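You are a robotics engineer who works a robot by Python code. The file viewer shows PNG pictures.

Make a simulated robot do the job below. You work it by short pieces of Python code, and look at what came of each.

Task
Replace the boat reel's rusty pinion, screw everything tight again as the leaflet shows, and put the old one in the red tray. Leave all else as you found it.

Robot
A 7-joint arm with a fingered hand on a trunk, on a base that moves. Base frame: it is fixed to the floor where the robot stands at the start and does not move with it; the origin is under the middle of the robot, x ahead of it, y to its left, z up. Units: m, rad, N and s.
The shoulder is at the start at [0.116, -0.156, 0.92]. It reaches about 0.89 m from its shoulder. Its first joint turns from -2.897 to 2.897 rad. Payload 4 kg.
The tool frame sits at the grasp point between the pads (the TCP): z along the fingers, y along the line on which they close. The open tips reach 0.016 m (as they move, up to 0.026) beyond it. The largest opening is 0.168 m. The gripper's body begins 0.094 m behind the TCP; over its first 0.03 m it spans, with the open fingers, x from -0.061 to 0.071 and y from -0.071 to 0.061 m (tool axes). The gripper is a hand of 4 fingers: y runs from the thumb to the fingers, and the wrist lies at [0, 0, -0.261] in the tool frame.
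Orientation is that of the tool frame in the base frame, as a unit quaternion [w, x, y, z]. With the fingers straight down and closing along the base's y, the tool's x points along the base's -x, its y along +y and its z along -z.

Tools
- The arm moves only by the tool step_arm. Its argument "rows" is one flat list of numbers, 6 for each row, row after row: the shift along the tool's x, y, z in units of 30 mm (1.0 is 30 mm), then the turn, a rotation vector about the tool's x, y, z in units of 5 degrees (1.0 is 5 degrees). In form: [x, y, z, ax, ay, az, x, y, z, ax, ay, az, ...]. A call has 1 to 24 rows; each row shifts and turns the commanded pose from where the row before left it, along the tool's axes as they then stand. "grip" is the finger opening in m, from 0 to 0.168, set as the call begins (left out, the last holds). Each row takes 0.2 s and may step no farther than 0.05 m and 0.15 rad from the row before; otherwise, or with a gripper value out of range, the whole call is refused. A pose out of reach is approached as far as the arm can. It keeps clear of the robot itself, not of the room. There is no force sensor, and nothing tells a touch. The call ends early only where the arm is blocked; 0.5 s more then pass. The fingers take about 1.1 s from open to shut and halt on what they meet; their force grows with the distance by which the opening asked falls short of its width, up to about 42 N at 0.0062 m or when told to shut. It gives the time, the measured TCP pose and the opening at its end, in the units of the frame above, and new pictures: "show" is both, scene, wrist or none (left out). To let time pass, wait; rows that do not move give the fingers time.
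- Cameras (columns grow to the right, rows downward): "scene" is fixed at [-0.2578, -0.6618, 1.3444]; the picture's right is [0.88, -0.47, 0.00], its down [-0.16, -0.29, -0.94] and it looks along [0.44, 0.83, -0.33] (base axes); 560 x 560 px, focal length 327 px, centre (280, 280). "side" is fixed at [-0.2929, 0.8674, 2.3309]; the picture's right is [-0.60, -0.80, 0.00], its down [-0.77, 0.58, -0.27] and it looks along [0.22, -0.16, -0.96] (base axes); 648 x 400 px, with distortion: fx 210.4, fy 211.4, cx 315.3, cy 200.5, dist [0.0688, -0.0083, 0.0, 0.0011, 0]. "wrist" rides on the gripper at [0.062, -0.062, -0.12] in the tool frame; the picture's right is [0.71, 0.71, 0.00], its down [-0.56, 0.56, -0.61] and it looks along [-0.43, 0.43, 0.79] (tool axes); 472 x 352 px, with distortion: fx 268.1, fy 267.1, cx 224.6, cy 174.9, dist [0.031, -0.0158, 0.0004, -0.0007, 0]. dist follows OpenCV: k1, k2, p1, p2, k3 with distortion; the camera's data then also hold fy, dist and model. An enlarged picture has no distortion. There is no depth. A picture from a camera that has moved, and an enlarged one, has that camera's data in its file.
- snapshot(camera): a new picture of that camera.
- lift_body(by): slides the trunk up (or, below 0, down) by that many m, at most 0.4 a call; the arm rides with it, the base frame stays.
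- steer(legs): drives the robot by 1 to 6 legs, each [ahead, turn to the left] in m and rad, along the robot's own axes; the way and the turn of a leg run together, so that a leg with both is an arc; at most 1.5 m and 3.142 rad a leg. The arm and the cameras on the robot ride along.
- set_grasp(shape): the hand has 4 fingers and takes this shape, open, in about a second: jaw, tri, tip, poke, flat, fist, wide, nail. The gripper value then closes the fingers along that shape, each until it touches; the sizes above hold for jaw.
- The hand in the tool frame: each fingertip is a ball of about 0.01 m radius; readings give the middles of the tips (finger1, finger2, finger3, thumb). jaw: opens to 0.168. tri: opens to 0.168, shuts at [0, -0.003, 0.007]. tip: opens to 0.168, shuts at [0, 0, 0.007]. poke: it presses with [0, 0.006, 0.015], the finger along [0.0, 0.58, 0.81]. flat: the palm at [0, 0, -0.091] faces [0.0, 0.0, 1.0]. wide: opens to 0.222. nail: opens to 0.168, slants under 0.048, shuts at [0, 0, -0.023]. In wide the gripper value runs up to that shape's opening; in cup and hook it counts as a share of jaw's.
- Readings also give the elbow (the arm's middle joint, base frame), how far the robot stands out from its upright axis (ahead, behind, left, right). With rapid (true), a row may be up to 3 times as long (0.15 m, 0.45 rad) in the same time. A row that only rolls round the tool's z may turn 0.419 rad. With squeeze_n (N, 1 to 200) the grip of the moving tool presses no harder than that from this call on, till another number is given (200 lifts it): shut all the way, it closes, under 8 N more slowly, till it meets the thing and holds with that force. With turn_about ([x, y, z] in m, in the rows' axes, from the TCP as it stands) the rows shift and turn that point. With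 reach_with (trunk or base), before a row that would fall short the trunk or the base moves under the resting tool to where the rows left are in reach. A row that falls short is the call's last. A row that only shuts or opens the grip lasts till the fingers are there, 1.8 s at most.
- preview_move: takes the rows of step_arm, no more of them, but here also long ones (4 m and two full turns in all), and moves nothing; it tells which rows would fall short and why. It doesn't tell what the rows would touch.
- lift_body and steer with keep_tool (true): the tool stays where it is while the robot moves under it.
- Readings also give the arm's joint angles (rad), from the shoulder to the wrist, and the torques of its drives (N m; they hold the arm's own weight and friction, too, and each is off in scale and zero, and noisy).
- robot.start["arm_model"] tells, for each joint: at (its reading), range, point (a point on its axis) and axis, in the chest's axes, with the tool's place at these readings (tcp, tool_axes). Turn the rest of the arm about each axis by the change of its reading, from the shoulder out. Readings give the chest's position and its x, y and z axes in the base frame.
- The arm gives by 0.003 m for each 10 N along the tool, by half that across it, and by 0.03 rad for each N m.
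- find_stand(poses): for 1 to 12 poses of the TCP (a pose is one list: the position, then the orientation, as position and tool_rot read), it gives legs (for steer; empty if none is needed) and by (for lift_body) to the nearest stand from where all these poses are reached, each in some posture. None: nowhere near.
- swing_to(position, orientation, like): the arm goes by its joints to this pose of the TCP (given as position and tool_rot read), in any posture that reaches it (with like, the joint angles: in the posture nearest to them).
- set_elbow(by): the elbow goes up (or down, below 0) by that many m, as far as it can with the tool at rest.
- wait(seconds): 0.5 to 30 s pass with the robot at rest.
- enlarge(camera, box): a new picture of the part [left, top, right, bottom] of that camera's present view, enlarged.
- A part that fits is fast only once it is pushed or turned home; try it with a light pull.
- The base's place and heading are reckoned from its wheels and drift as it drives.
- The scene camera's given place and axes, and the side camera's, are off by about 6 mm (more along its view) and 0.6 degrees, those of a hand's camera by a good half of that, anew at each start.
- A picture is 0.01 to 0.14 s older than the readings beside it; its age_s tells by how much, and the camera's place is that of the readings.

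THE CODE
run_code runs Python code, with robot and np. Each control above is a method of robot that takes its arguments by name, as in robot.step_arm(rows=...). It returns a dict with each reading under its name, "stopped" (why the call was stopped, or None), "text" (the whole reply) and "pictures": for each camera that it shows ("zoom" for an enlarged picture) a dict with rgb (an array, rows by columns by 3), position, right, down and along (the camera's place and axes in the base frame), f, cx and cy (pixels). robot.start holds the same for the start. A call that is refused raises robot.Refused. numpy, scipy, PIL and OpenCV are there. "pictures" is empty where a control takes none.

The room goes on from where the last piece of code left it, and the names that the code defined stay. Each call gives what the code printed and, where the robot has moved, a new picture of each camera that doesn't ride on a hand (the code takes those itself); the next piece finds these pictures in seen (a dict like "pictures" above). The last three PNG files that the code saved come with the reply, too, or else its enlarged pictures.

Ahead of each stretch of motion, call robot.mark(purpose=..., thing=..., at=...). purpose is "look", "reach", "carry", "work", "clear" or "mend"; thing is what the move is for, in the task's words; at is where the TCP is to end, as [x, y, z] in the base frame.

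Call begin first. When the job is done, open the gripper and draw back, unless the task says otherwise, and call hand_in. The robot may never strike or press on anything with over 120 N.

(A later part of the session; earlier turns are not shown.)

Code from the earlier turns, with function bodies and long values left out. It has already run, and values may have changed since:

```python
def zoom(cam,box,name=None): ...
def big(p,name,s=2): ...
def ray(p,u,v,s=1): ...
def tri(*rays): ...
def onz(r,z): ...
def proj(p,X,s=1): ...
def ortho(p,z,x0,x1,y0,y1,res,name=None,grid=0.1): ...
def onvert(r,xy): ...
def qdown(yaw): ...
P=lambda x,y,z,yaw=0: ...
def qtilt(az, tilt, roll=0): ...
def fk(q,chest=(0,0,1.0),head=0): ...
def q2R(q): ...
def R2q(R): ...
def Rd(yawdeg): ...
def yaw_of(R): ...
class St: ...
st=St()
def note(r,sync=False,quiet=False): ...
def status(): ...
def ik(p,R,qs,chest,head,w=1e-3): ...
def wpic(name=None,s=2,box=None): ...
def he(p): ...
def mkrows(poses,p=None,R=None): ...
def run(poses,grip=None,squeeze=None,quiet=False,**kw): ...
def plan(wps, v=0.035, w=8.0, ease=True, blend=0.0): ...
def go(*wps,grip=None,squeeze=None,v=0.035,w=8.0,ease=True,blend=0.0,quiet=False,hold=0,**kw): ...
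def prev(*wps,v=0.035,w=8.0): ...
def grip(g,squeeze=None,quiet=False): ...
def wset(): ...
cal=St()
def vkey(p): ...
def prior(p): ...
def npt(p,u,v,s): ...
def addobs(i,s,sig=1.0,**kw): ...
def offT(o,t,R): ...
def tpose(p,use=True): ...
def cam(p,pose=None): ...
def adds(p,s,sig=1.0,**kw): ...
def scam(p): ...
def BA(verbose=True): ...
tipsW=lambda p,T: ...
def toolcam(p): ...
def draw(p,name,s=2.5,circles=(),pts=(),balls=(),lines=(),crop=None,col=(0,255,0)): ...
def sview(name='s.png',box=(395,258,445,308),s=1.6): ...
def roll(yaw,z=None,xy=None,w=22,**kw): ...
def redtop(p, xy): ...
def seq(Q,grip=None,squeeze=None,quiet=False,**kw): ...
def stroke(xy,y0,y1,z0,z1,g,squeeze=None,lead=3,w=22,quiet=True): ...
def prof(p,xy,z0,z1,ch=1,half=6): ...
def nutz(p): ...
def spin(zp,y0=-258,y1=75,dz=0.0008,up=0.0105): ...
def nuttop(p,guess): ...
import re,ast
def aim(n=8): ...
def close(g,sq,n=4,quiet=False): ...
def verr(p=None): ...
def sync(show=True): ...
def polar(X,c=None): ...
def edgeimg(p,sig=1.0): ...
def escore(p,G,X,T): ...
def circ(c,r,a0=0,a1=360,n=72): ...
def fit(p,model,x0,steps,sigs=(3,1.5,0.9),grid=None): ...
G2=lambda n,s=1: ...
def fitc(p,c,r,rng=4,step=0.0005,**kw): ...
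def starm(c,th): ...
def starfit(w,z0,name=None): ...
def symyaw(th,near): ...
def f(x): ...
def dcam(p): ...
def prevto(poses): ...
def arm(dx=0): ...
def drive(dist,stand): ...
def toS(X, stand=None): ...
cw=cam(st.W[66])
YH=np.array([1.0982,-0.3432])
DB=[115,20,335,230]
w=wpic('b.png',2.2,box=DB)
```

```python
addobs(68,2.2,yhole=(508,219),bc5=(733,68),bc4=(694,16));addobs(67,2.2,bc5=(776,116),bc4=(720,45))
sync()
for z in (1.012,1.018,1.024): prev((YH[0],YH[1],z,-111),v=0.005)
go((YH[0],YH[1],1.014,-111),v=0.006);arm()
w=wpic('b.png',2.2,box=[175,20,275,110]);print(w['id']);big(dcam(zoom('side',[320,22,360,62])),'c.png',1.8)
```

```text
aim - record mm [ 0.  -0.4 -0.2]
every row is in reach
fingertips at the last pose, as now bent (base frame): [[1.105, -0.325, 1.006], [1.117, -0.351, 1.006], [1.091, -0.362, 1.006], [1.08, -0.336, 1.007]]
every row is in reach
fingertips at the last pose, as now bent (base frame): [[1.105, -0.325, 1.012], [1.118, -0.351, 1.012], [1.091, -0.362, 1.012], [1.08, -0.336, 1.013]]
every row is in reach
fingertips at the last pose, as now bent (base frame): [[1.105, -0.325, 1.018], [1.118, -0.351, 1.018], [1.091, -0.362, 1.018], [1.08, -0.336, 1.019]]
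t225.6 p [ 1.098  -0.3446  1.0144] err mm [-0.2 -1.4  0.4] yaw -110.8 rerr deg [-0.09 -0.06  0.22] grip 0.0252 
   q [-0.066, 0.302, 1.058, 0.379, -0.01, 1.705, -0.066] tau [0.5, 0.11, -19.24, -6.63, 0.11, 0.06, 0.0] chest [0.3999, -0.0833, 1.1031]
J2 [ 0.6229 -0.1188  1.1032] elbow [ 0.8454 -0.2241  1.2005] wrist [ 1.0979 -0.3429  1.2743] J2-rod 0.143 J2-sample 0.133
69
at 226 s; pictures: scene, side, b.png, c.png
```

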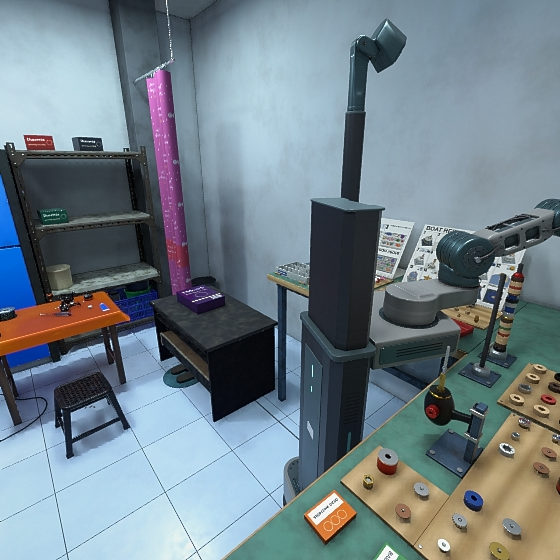

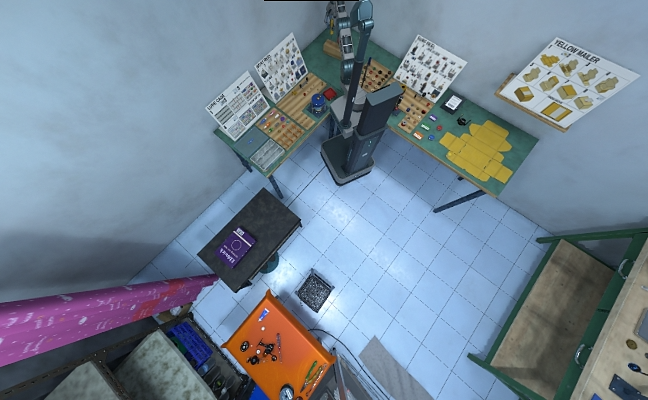

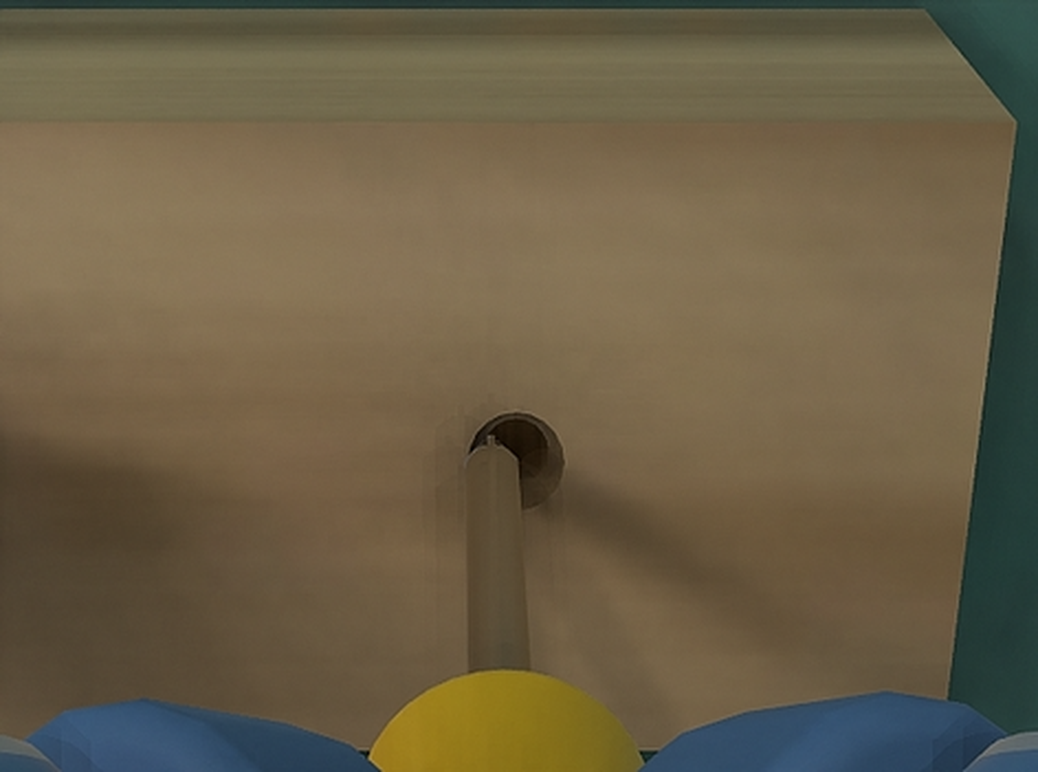

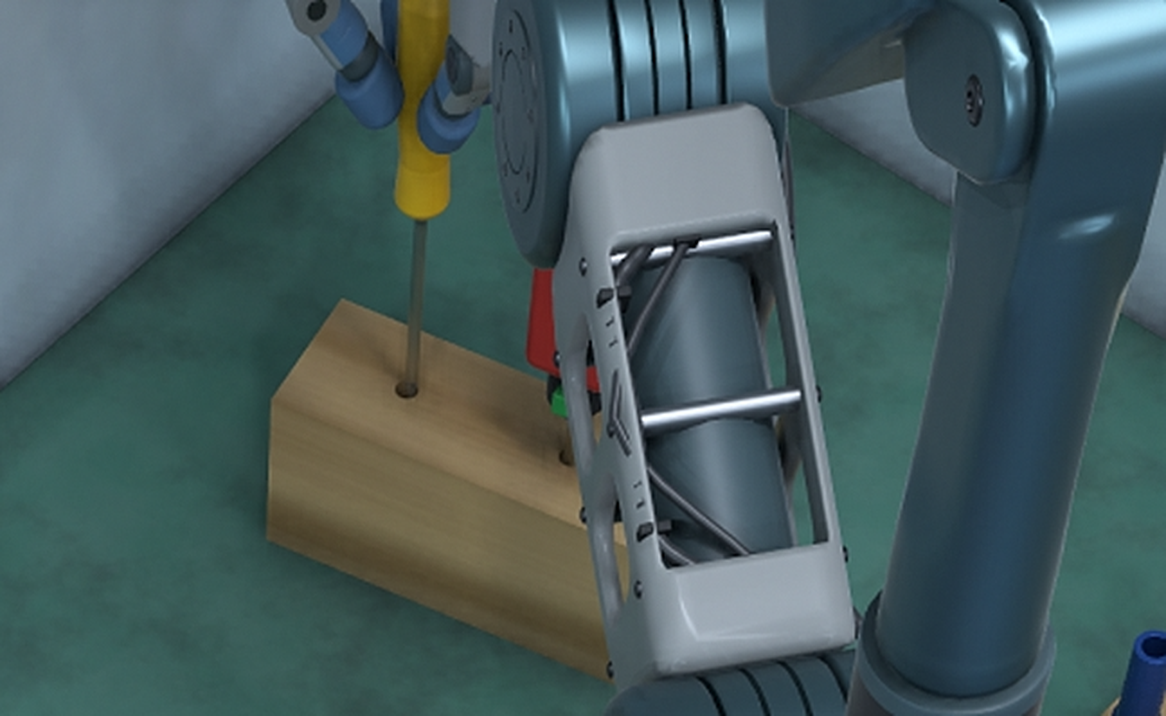

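```python
addobs(69,2.2,yhole=(517,461),bc5=(1017,122),bc4=(926,11))
go((YH[0]-0.001,YH[1],1.023,-111),v=0.005,quiet=True)
w=wpic('a.png',2.2,box=[195,40,255,85]);print(w['id'])
go((YH[0]-0.008,YH[1]+0.016,1.03,-111),(1.062,-0.275,1.055,-111),v=0.02);arm()
drive(-0.156,3)
w=wpic('b.png',2.2,box=[195,40,255,85]);print(w['id'])
```

```text
70
t228.3 p [ 1.0615 -0.2753  1.0547] err mm [-0.5 -0.3 -0.3] yaw -110.8 rerr deg [-0.03 -0.16  0.22] grip 0.0251 
   q [-0.529, 0.801, 0.841, 0.634, -0.01, 1.663, -0.105] tau [1.18, -0.18, -17.97, -7.03, 0.01, 0.05, -0.01] chest [0.3994, -0.0834, 1.1059]
J2 [ 0.6155 -0.043   1.106 ] elbow [ 0.8103 -0.144   1.254 ] wrist [ 1.0607 -0.2729  1.3172] J2-rod 0.214 J2-sample 0.202
yaw change 0.0 heading -0.202 [0.2385, -0.0465, -0.198] [0.2406, -0.0512, 1.1046] [0.9796, -0.2009, -0.0004]
aim - record mm [-0.9  0.5  0.7]
t230.1 p [ 0.9038 -0.2393  1.0536] err mm [ 0.9 -0.5 -0.7] yaw -110.8 rerr deg [-0.16  0.03  0.22] grip 0.0252 
   q [-0.524, 0.796, 0.843, 0.63, -0.012, 1.667, -0.101] tau [0.96, 0.03, -18.05, -7.16, -0.09, 0.13, 0.04] chest [0.2406, -0.0512, 1.1046]
71
at 230 s; pictures: scene, side, a.png, b.png
```

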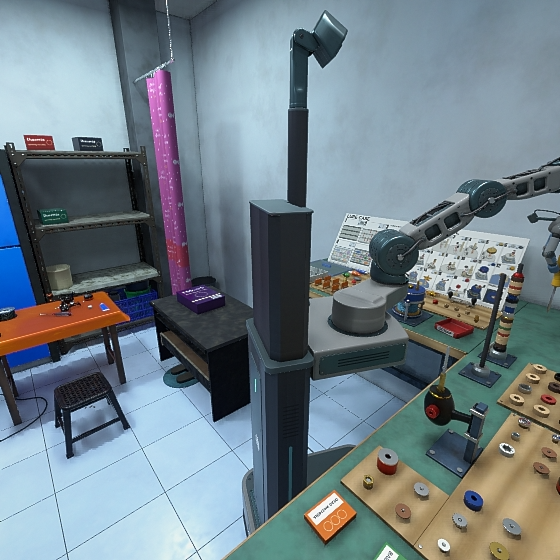

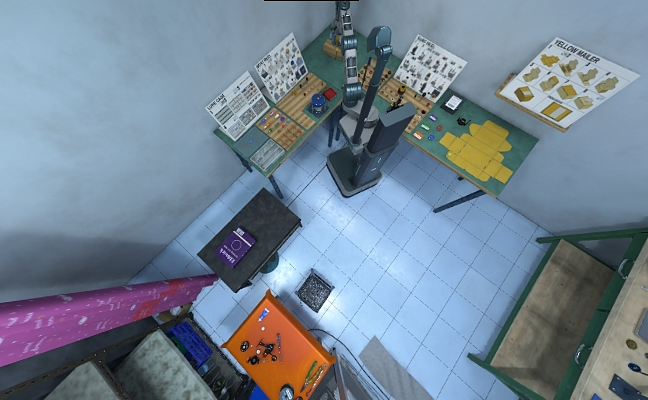

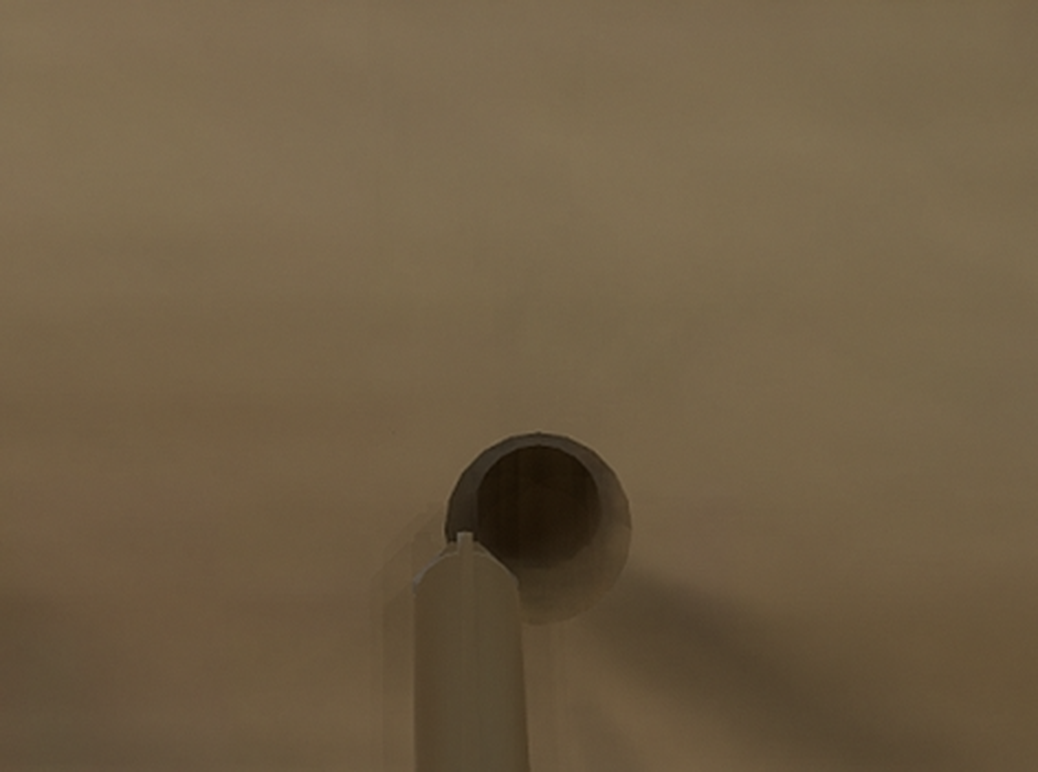

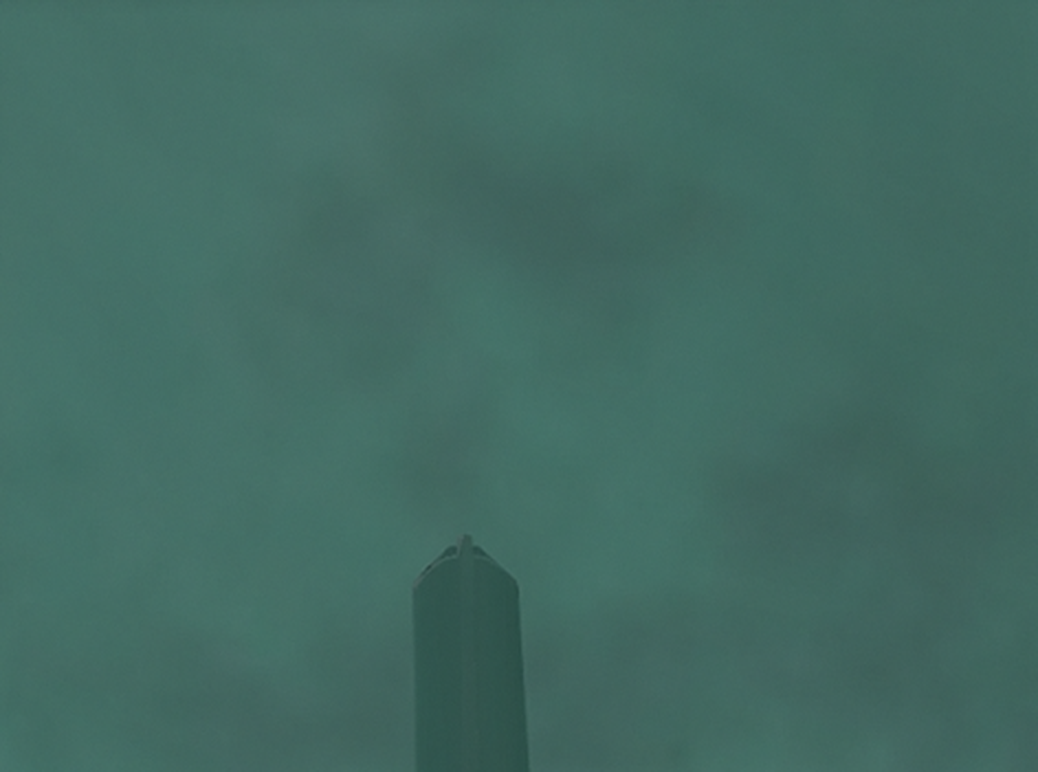

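```python
go((0.86,-0.12,1.085,-120),(0.73,0.0,1.10,-135),(0.645,0.058,1.10,-150),(0.6405,0.0635,1.075,-160),v=0.032,blend=0.6);sync();arm()
w=wpic('a.png',2.5,box=[135,0,315,135]);print(w['id']);w2=wpic('c.png',2.5);s_=sview('b.png',(385,270,435,320),2);
```

```text
t233.7 p [0.6384 0.0633 1.0744] err mm [-2.1 -0.2 -0.6] yaw -159.6 rerr deg [-0.11 -0.02  0.39] grip 0.0248 
   q [-1.6, 1.517, -0.037, 1.855, 0.002, 1.321, 1.096] tau [0.56, 0.08, -8.93, -7.29, -0.12, 0.0, -0.01] chest [0.2415, -0.0511, 1.107]
aim - record mm [-1.4 -1.6 -0.5]
J2 [0.3288 0.1003 1.1071] elbow [0.3549 0.0972 1.3705] wrist [0.6393 0.0629 1.3353] J2-rod 0.430 J2-sample 0.495
72
at 234 s; pictures: scene, side, a.png, c.png, b.png
```

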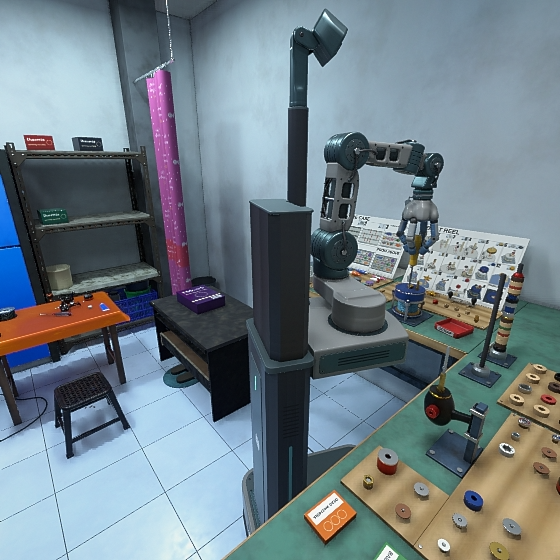

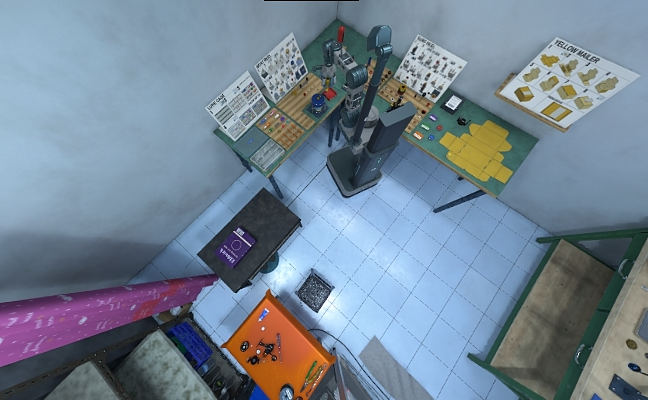

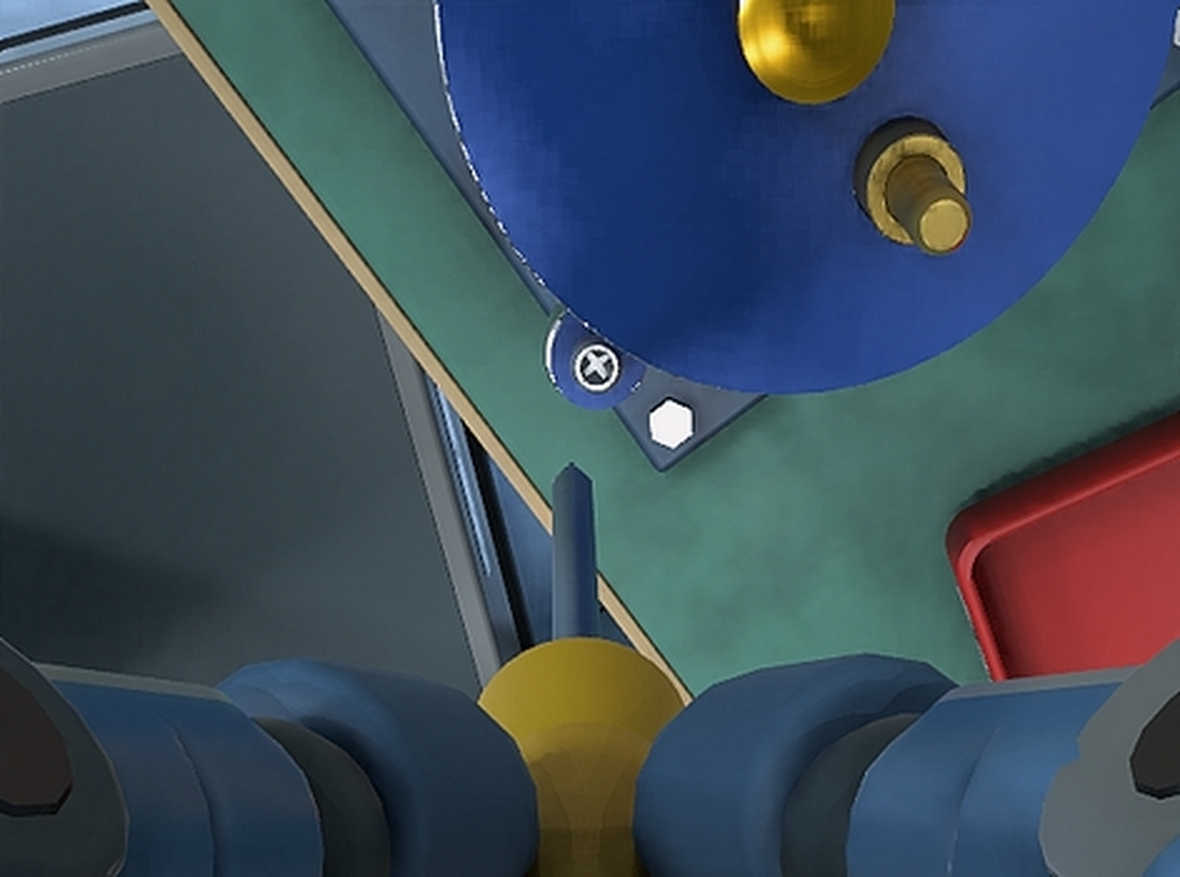

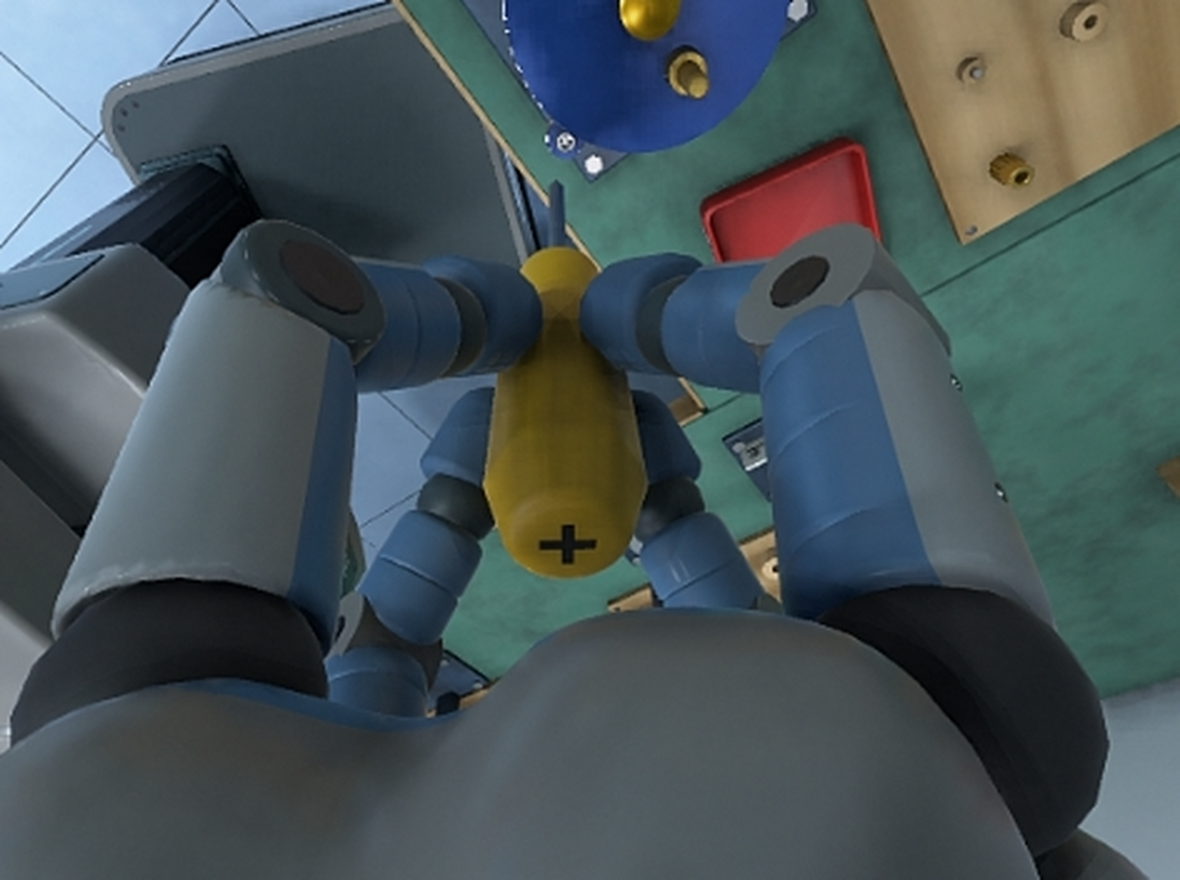

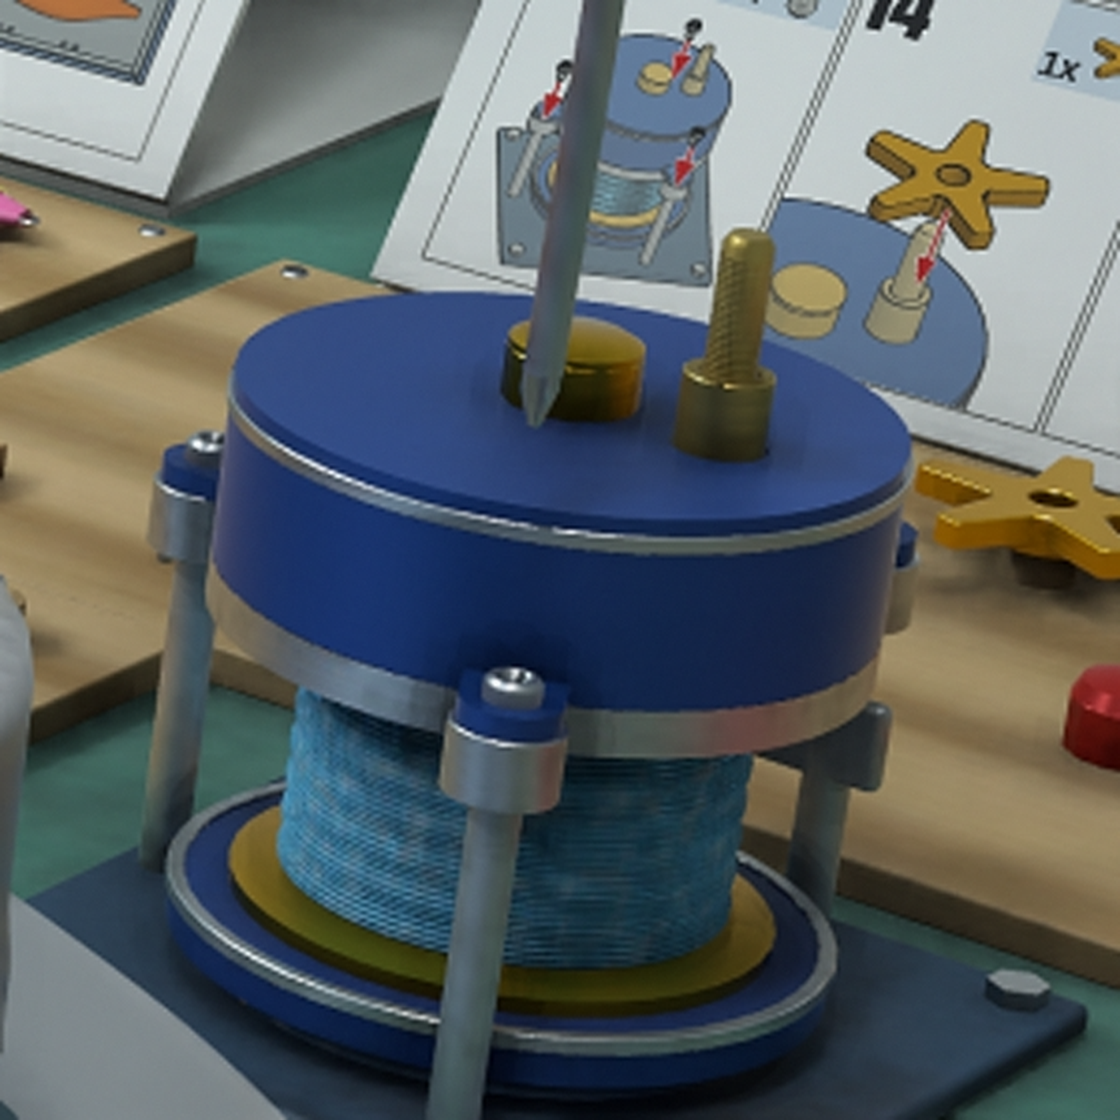

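```python
addobs(72,2.5,scrA=(597,367),boltFR=(672,424),shaft=(941,223))
addobs(73,2.5,boltBR=(798,10),pegB=(977,74),h3=(1091,22),pinN=(1024,176),bs1=(972,231))
BA(['scrA','scrB','scrC','h1','h2','h3','yhole']);verr(st.W[72])
t,R=tpose(st.W[72]);X,e=tri(ray(cam(st.W[72]),572,467.5,2.5),ray(s_,536,425,2));TIP=R.T@(X-t);print(X,e,'tip in tool',TIP)
o,d_=ray(toolcam(st.W[73]),568,545,2.5)
for Lz in (-0.044,-0.046,-0.048): top=o+d_*(Lz-o[2])/d_[2];print(top,np.linalg.norm(top-TIP),top+(TIP-top)*(0.006-top[2])/(TIP[2]-top[2]))
print(st.r['fingertips']);print(re.search('joints allow.*',st.r['text']).group(0))
```

```text
rms 0.48 he t [ 0.0609 -0.061  -0.1278] sd [0.39 0.39 0.98] rot deg [-0.14  0.19 -0.08] scene [ 0.0086  0.0047  0.0041 -0.0077 -0.003   0.0024] off {1: array([0., 0., 0.]), 2: array([-0.0038, -0.0004,  0.0032]), 3: array([ 0.0006, -0.0003, -0.003 ])}
  scrA [0.6436 0.0662 0.8872] [0.31 0.32 0.96]
  scrB [0.68   0.1641 0.8862] [0.39 0.38 1.05]
  h3 [ 0.89   -0.006   0.8209] [0.69 0.63 1.29]
  h2 [0.8819 0.0325 0.8207] [0.76 0.58 1.36]
  h1 [0.8737 0.0707 0.8205] [0.64 0.48 1.39]
  scrC [0.7528 0.0893 0.8873] [0.27 0.25 1.04]
  yhole [ 1.0952 -0.3424  0.8713] [2.51 2.09 3.26]
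vision TCP [0.6391 0.0626 1.0751] minus cmd mm [0.03 0.61 0.67] rot [-0.1  -0.02  0.14]
[0.6388 0.065  0.9313] [0.00025710026005152634, 0.0002571002600511089] tip in tool [ 0.0006 -0.0027  0.1438]
[-0.002  0.004 -0.044] 0.1879157596514417 [-0.0013  0.0022  0.006 ]
[-0.0005  0.0024 -0.046 ] 0.18985181831480602 [-0.0002  0.001   0.006 ]
[ 0.001   0.0009 -0.048 ] 0.19181345390137602 [ 0.0009 -0.0001  0.006 ]
[[0.0196, -0.0002, 0.0054], [0.0007, 0.0207, 0.0058], [-0.0206, 0.0005, 0.0061], [-0.0005, -0.0194, 0.0055]]
joints allow a turn about the tool's z of: [1.92, -4.014]
at 234 s; pictures: none, as the robot has not moved
```

```python
st.yaw+=0.25;st.R=Rd(st.yaw)
def tcp4(X,yaw,tip=None):
    tip=TIP if tip is None else tip
    return np.r_[toS(X)-Rd(yaw)@tip,yaw]
def tipnow():
    o=cal.off.get(st.stand,np.zeros(3));return offT(o,st.p+st.R@TIP,st.R)[0]
def tplan(wps,v=0.03,w=8.4,blend=0.0):
    p0,st.p=st.p,tipnow()
    try: Q=plan(wps,v,w,True,blend)
    finally: st.p=p0
    return [tcp4(a[:3],a[3]) for a in Q]
def tgo(*wps,v=0.03,w=8.4,blend=0.0,quiet=False,**kw): return seq(tplan(wps,v,w,blend),quiet=quiet,**kw)
SA=cal.L['scrA'].copy();SB_=cal.L['scrB'].copy();SCc=cal.L['scrC'].copy();SB_[2]=SCc[2]=SA[2]
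robot.mark(purpose='reach',thing="first cover screw, with the driver's tip",at=list(tcp4(SA-[0,0,0.003],-213)[:3]))
tgo((SA[0]-0.001,SA[1]-0.0005,0.905,-208),(SA[0],SA[1],0.897,-213),v=0.006)
TB=[200,42,250,80]
w=wpic(box=TB);draw(cam(w),'a.png',2,circles=[(SA,0.0035)],pts=[tpose(w)[0]+tpose(w)[1]@TIP]);s_=sview('b.png',(396,288,420,312),1.4);print(re.search('joints allow.*',st.r['text']).group(0))
```

```text
t235.9 p [0.6404 0.0655 1.0408] err mm [-0.6  1.   0. ] yaw 147.0 rerr deg [-0.28 -0.15  0.01] grip 0.0248 
   q [-1.595, 1.497, -0.01, 1.944, 0.017, 1.206, 2.026] tau [0.78, -0.02, -8.65, -6.81, 0.09, -0.16, -0.01] chest [0.2414, -0.0511, 1.107]
joints allow a turn about the tool's z of: [0.873, -5.061]
at 236 s; pictures: scene, side, a.png, b.png
```

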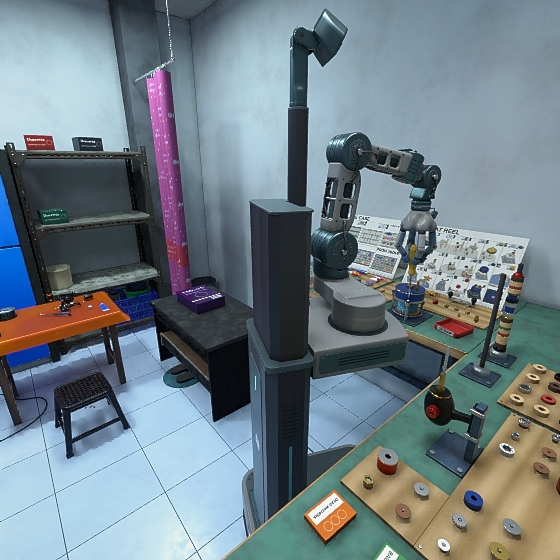

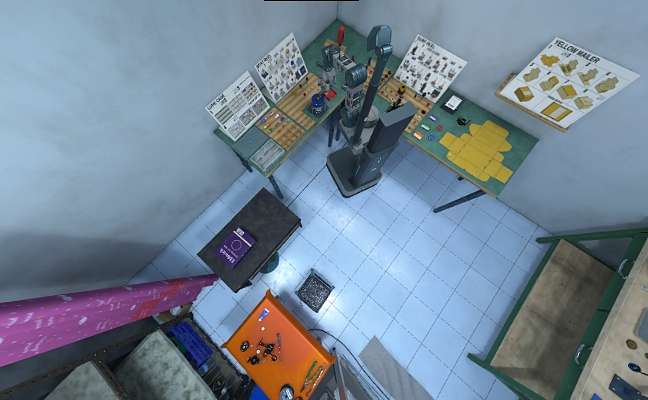

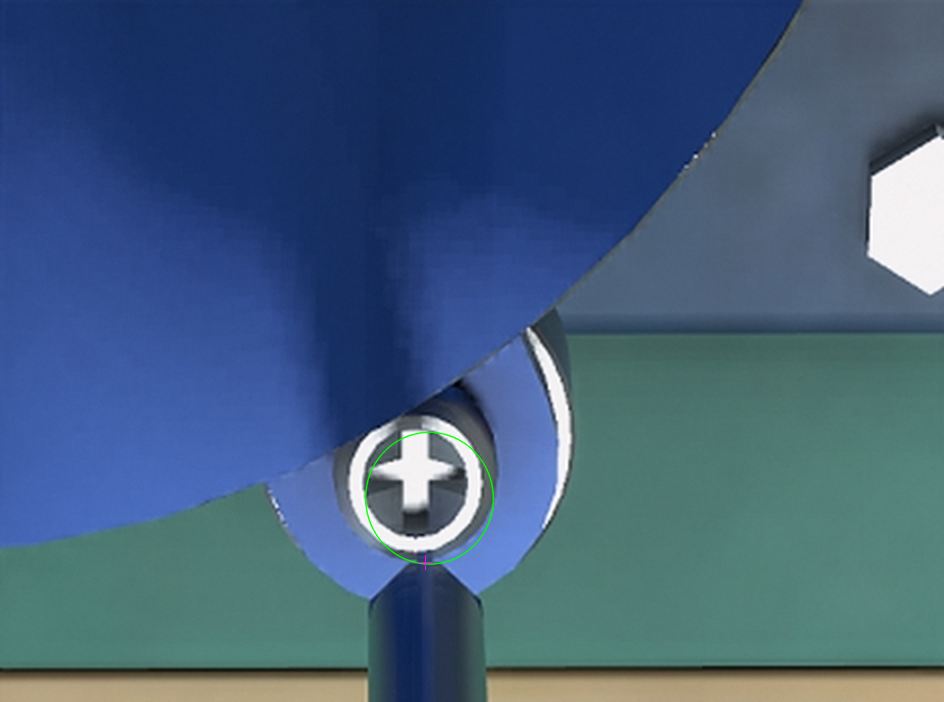

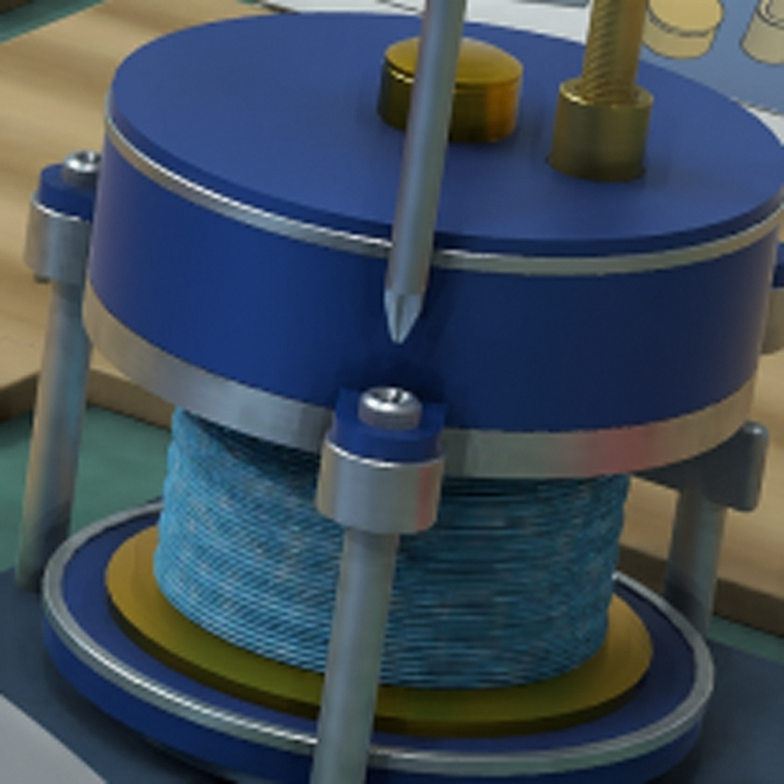

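```python
def ringm(c,rs,a0,a1):
    o=[circ(c,r,a0,a1,48) for r in rs];return np.concatenate([a for a,b in o]),np.concatenate([b for a,b in o])
def tiperr(w,S,name=None,rs=(0.0028,0.0036),arc=130,rng=5):
    p=cam(w);t,R=tpose(w);tip=t+R@TIP;b=np.degrees(np.arctan2(*(p['position']-tip)[[1,0]]))
    x,s=fit(p,lambda y:ringm([y[0],y[1],S[2]],rs,b-arc,b+arc),S[:2],[0.0004,0.0004],grid=G2(rng),sigs=(2.5,1.5,1))
    c=np.r_[x,S[2]]
    if name: draw(p,name,2,circles=[(c,r) for r in rs],pts=[tip])
    print('target - tip mm',np.round((c-tip)*1e3,2),'score %.2f'%s);return c-tip
e=tiperr(w,SA,'a.png')
t0=tipnow();off=t0[:2]+e[:2]-SA[:2];print(off)
robot.mark(purpose='work',thing="unscrew the first cover screw",at=list(tcp4(SA-[0,0,0.003],-213)[:3]))
tgo((SA[0]+off[0],SA[1]+off[1],0.8905,-213),v=0.004)
w=wpic(box=TB);e=tiperr(w,SA,'b.png',arc=100);s_=sview('c.png',(396,288,420,312),1.4);
```

```text
target - tip mm [  1.02   0.77 -10.03] score 1.71
[0.001  0.0008]
t237.0 p [0.6423 0.0651 1.0358] err mm [ 0.2 -0.2  1.5] yaw 147.1 rerr deg [-0.28 -0.15  0.12] grip 0.0248 
   q [-1.595, 1.496, -0.005, 1.948, 0.016, 1.197, 2.025] tau [0.05, 0.05, -8.85, -6.91, -0.05, -0.1, 0.03] chest [0.2404, -0.0513, 1.1026]
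target - tip mm [-0.72  0.89 -4.17] score 1.45
at 237 s; pictures: scene, side, a.png, b.png, c.png
```

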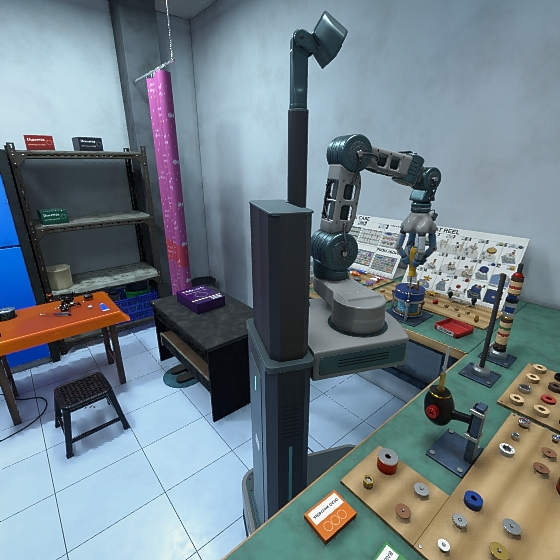

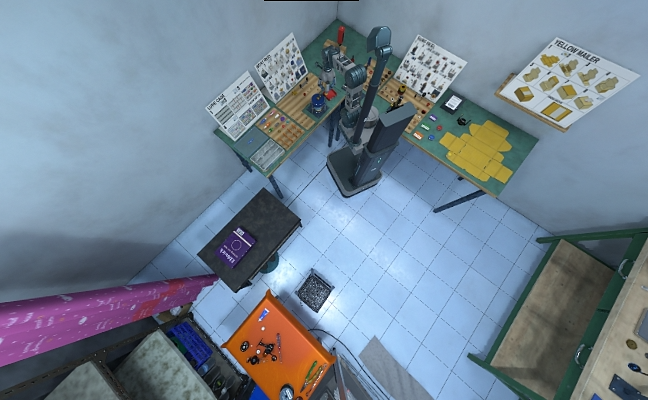

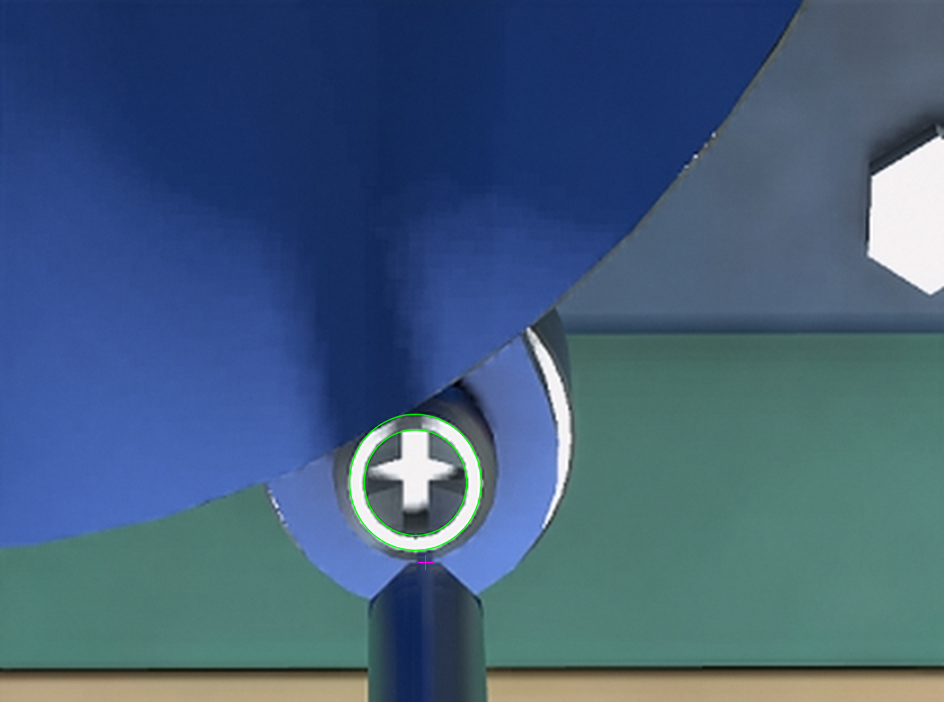

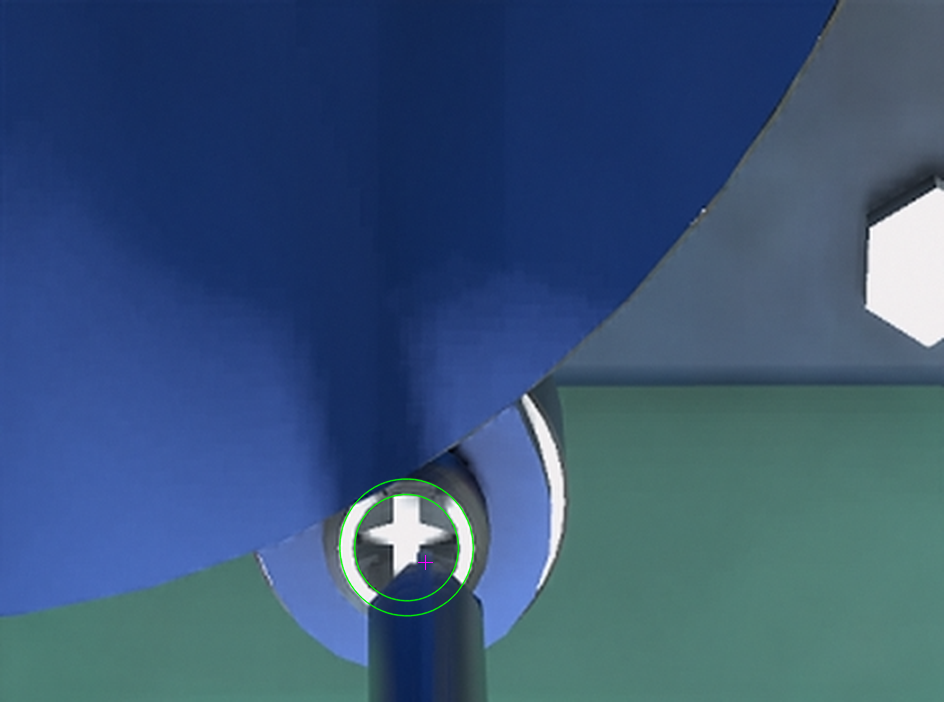

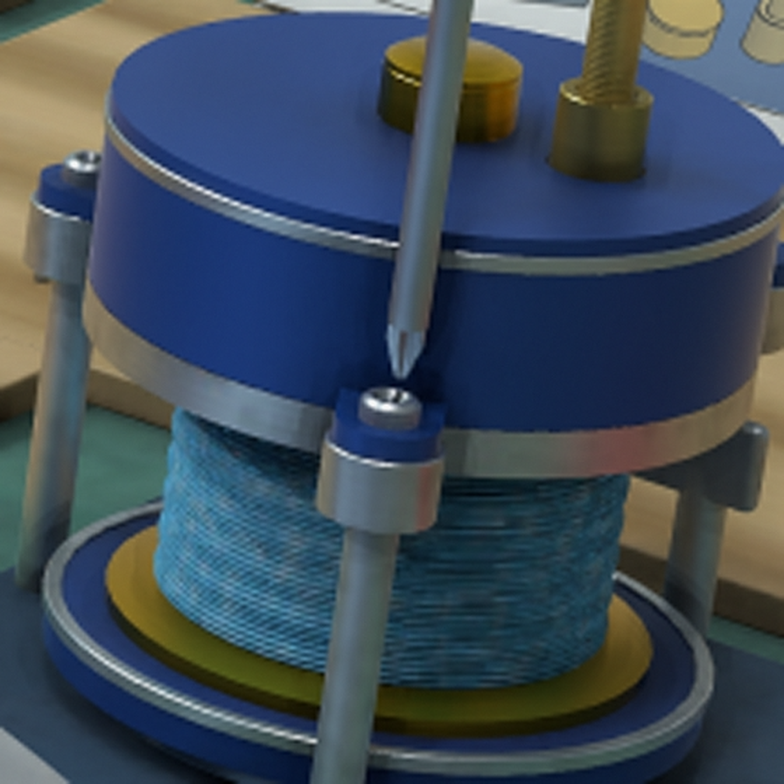

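```python
off=off+0.8*e[:2];print(off)
tgo((SA[0]+off[0],SA[1]+off[1],0.8885,-213),(SA[0]+off[0],SA[1]+off[1],0.881,-213),v=0.003)
w=wpic(box=TB);e=tiperr(w,SA,'b.png',arc=90);s_=sview('c.png',(396,288,420,312),1.4);print(aim(4)[0],st.p)
```

```text
[0.0004 0.0015]
t238.3 p [0.6412 0.0667 1.0305] err mm [-0.3  0.7  5.7] yaw 147.2 rerr deg [-0.14 -0.08  0.23] grip 0.0248 
   q [-1.593, 1.494, 0.003, 1.958, 0.007, 1.18, 2.033] tau [0.63, 0.36, -6.67, -4.87, -0.12, 0.05, 0.08] chest [0.2403, -0.0515, 1.1028]
target - tip mm [-1.88 -1.25  1.19] score 1.08
[0.6412 0.0659 1.0249] [0.6415 0.066  1.0248]
at 238 s; pictures: scene, side, b.png, c.png
```

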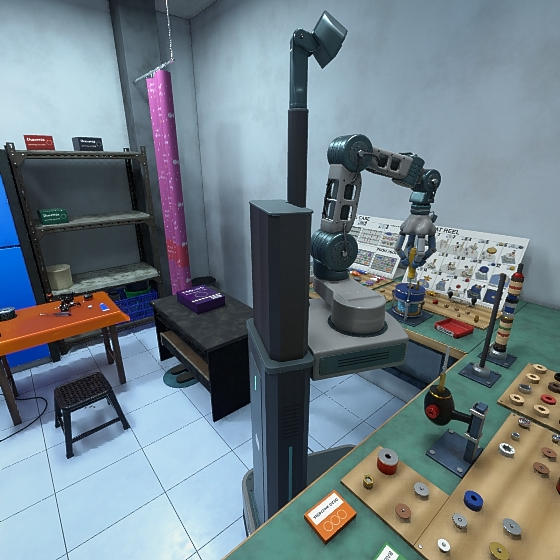

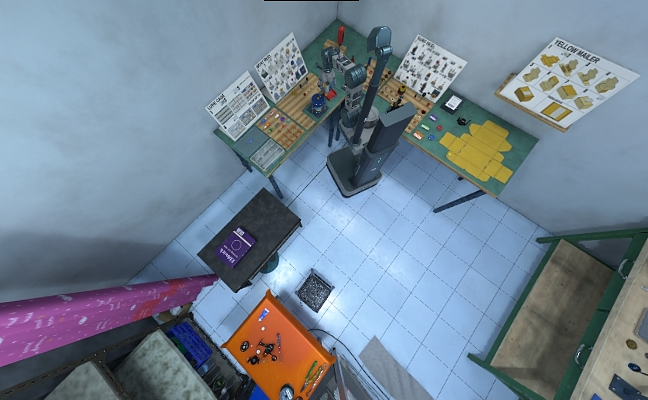

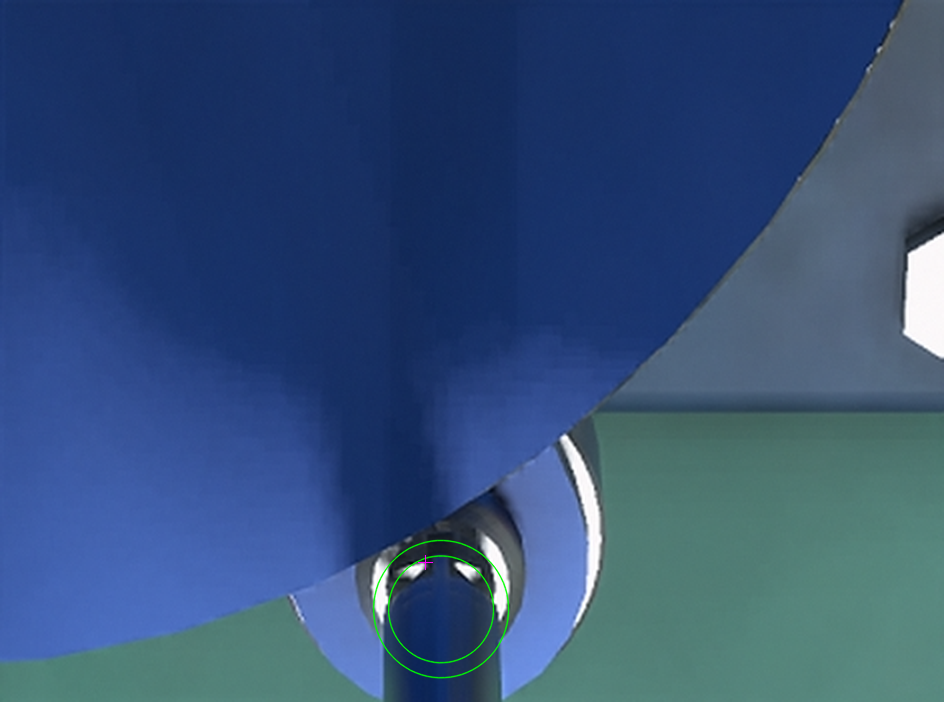

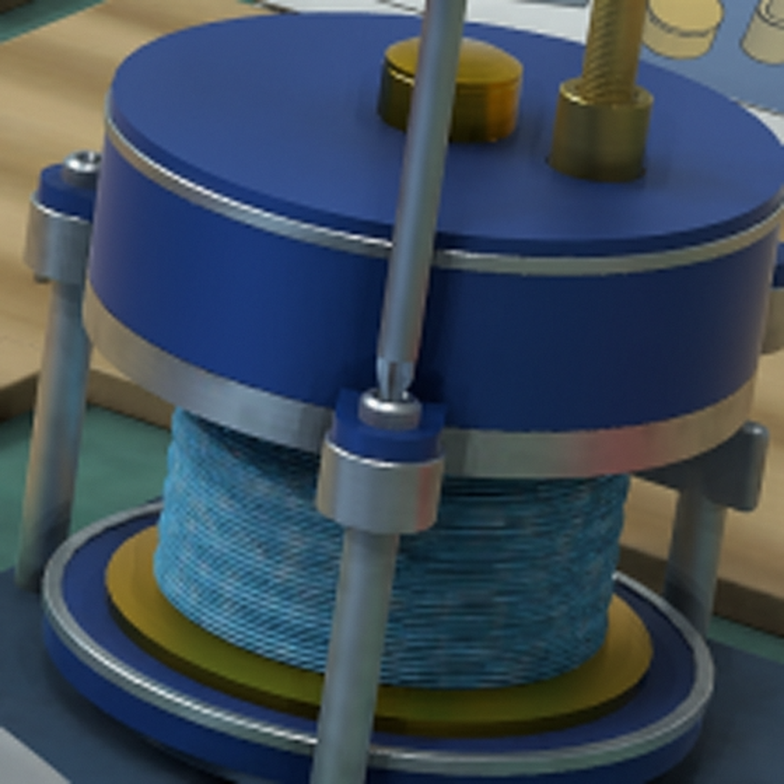

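```python
TIP0=TIP.copy();tip0=tipnow()
TIP=np.array([0.0008,-0.0016,0.1438])
tgo((SA[0],SA[1]+0.0005,0.8795,-213),(SA[0],SA[1]+0.0005,0.8797,-150),v=0.002)
w=wpic('b.png',2,box=TB);s_=sview('c.png',(396,288,420,312),1.4);
```

```text
t240.7 p [0.6424 0.065  1.0295] err mm [-0.7 -0.1  6. ] yaw -150.1 rerr deg [ 0.06 -0.22 -0.09] grip 0.025 
   q [-1.527, 1.436, -0.035, 2.002, -0.007, 1.173, 0.941] tau [1.08, 0.32, -4.14, -3.18, -0.11, 0.22, -0.04] chest [0.2409, -0.0516, 1.1035]
at 241 s; pictures: scene, side, b.png, c.png
```

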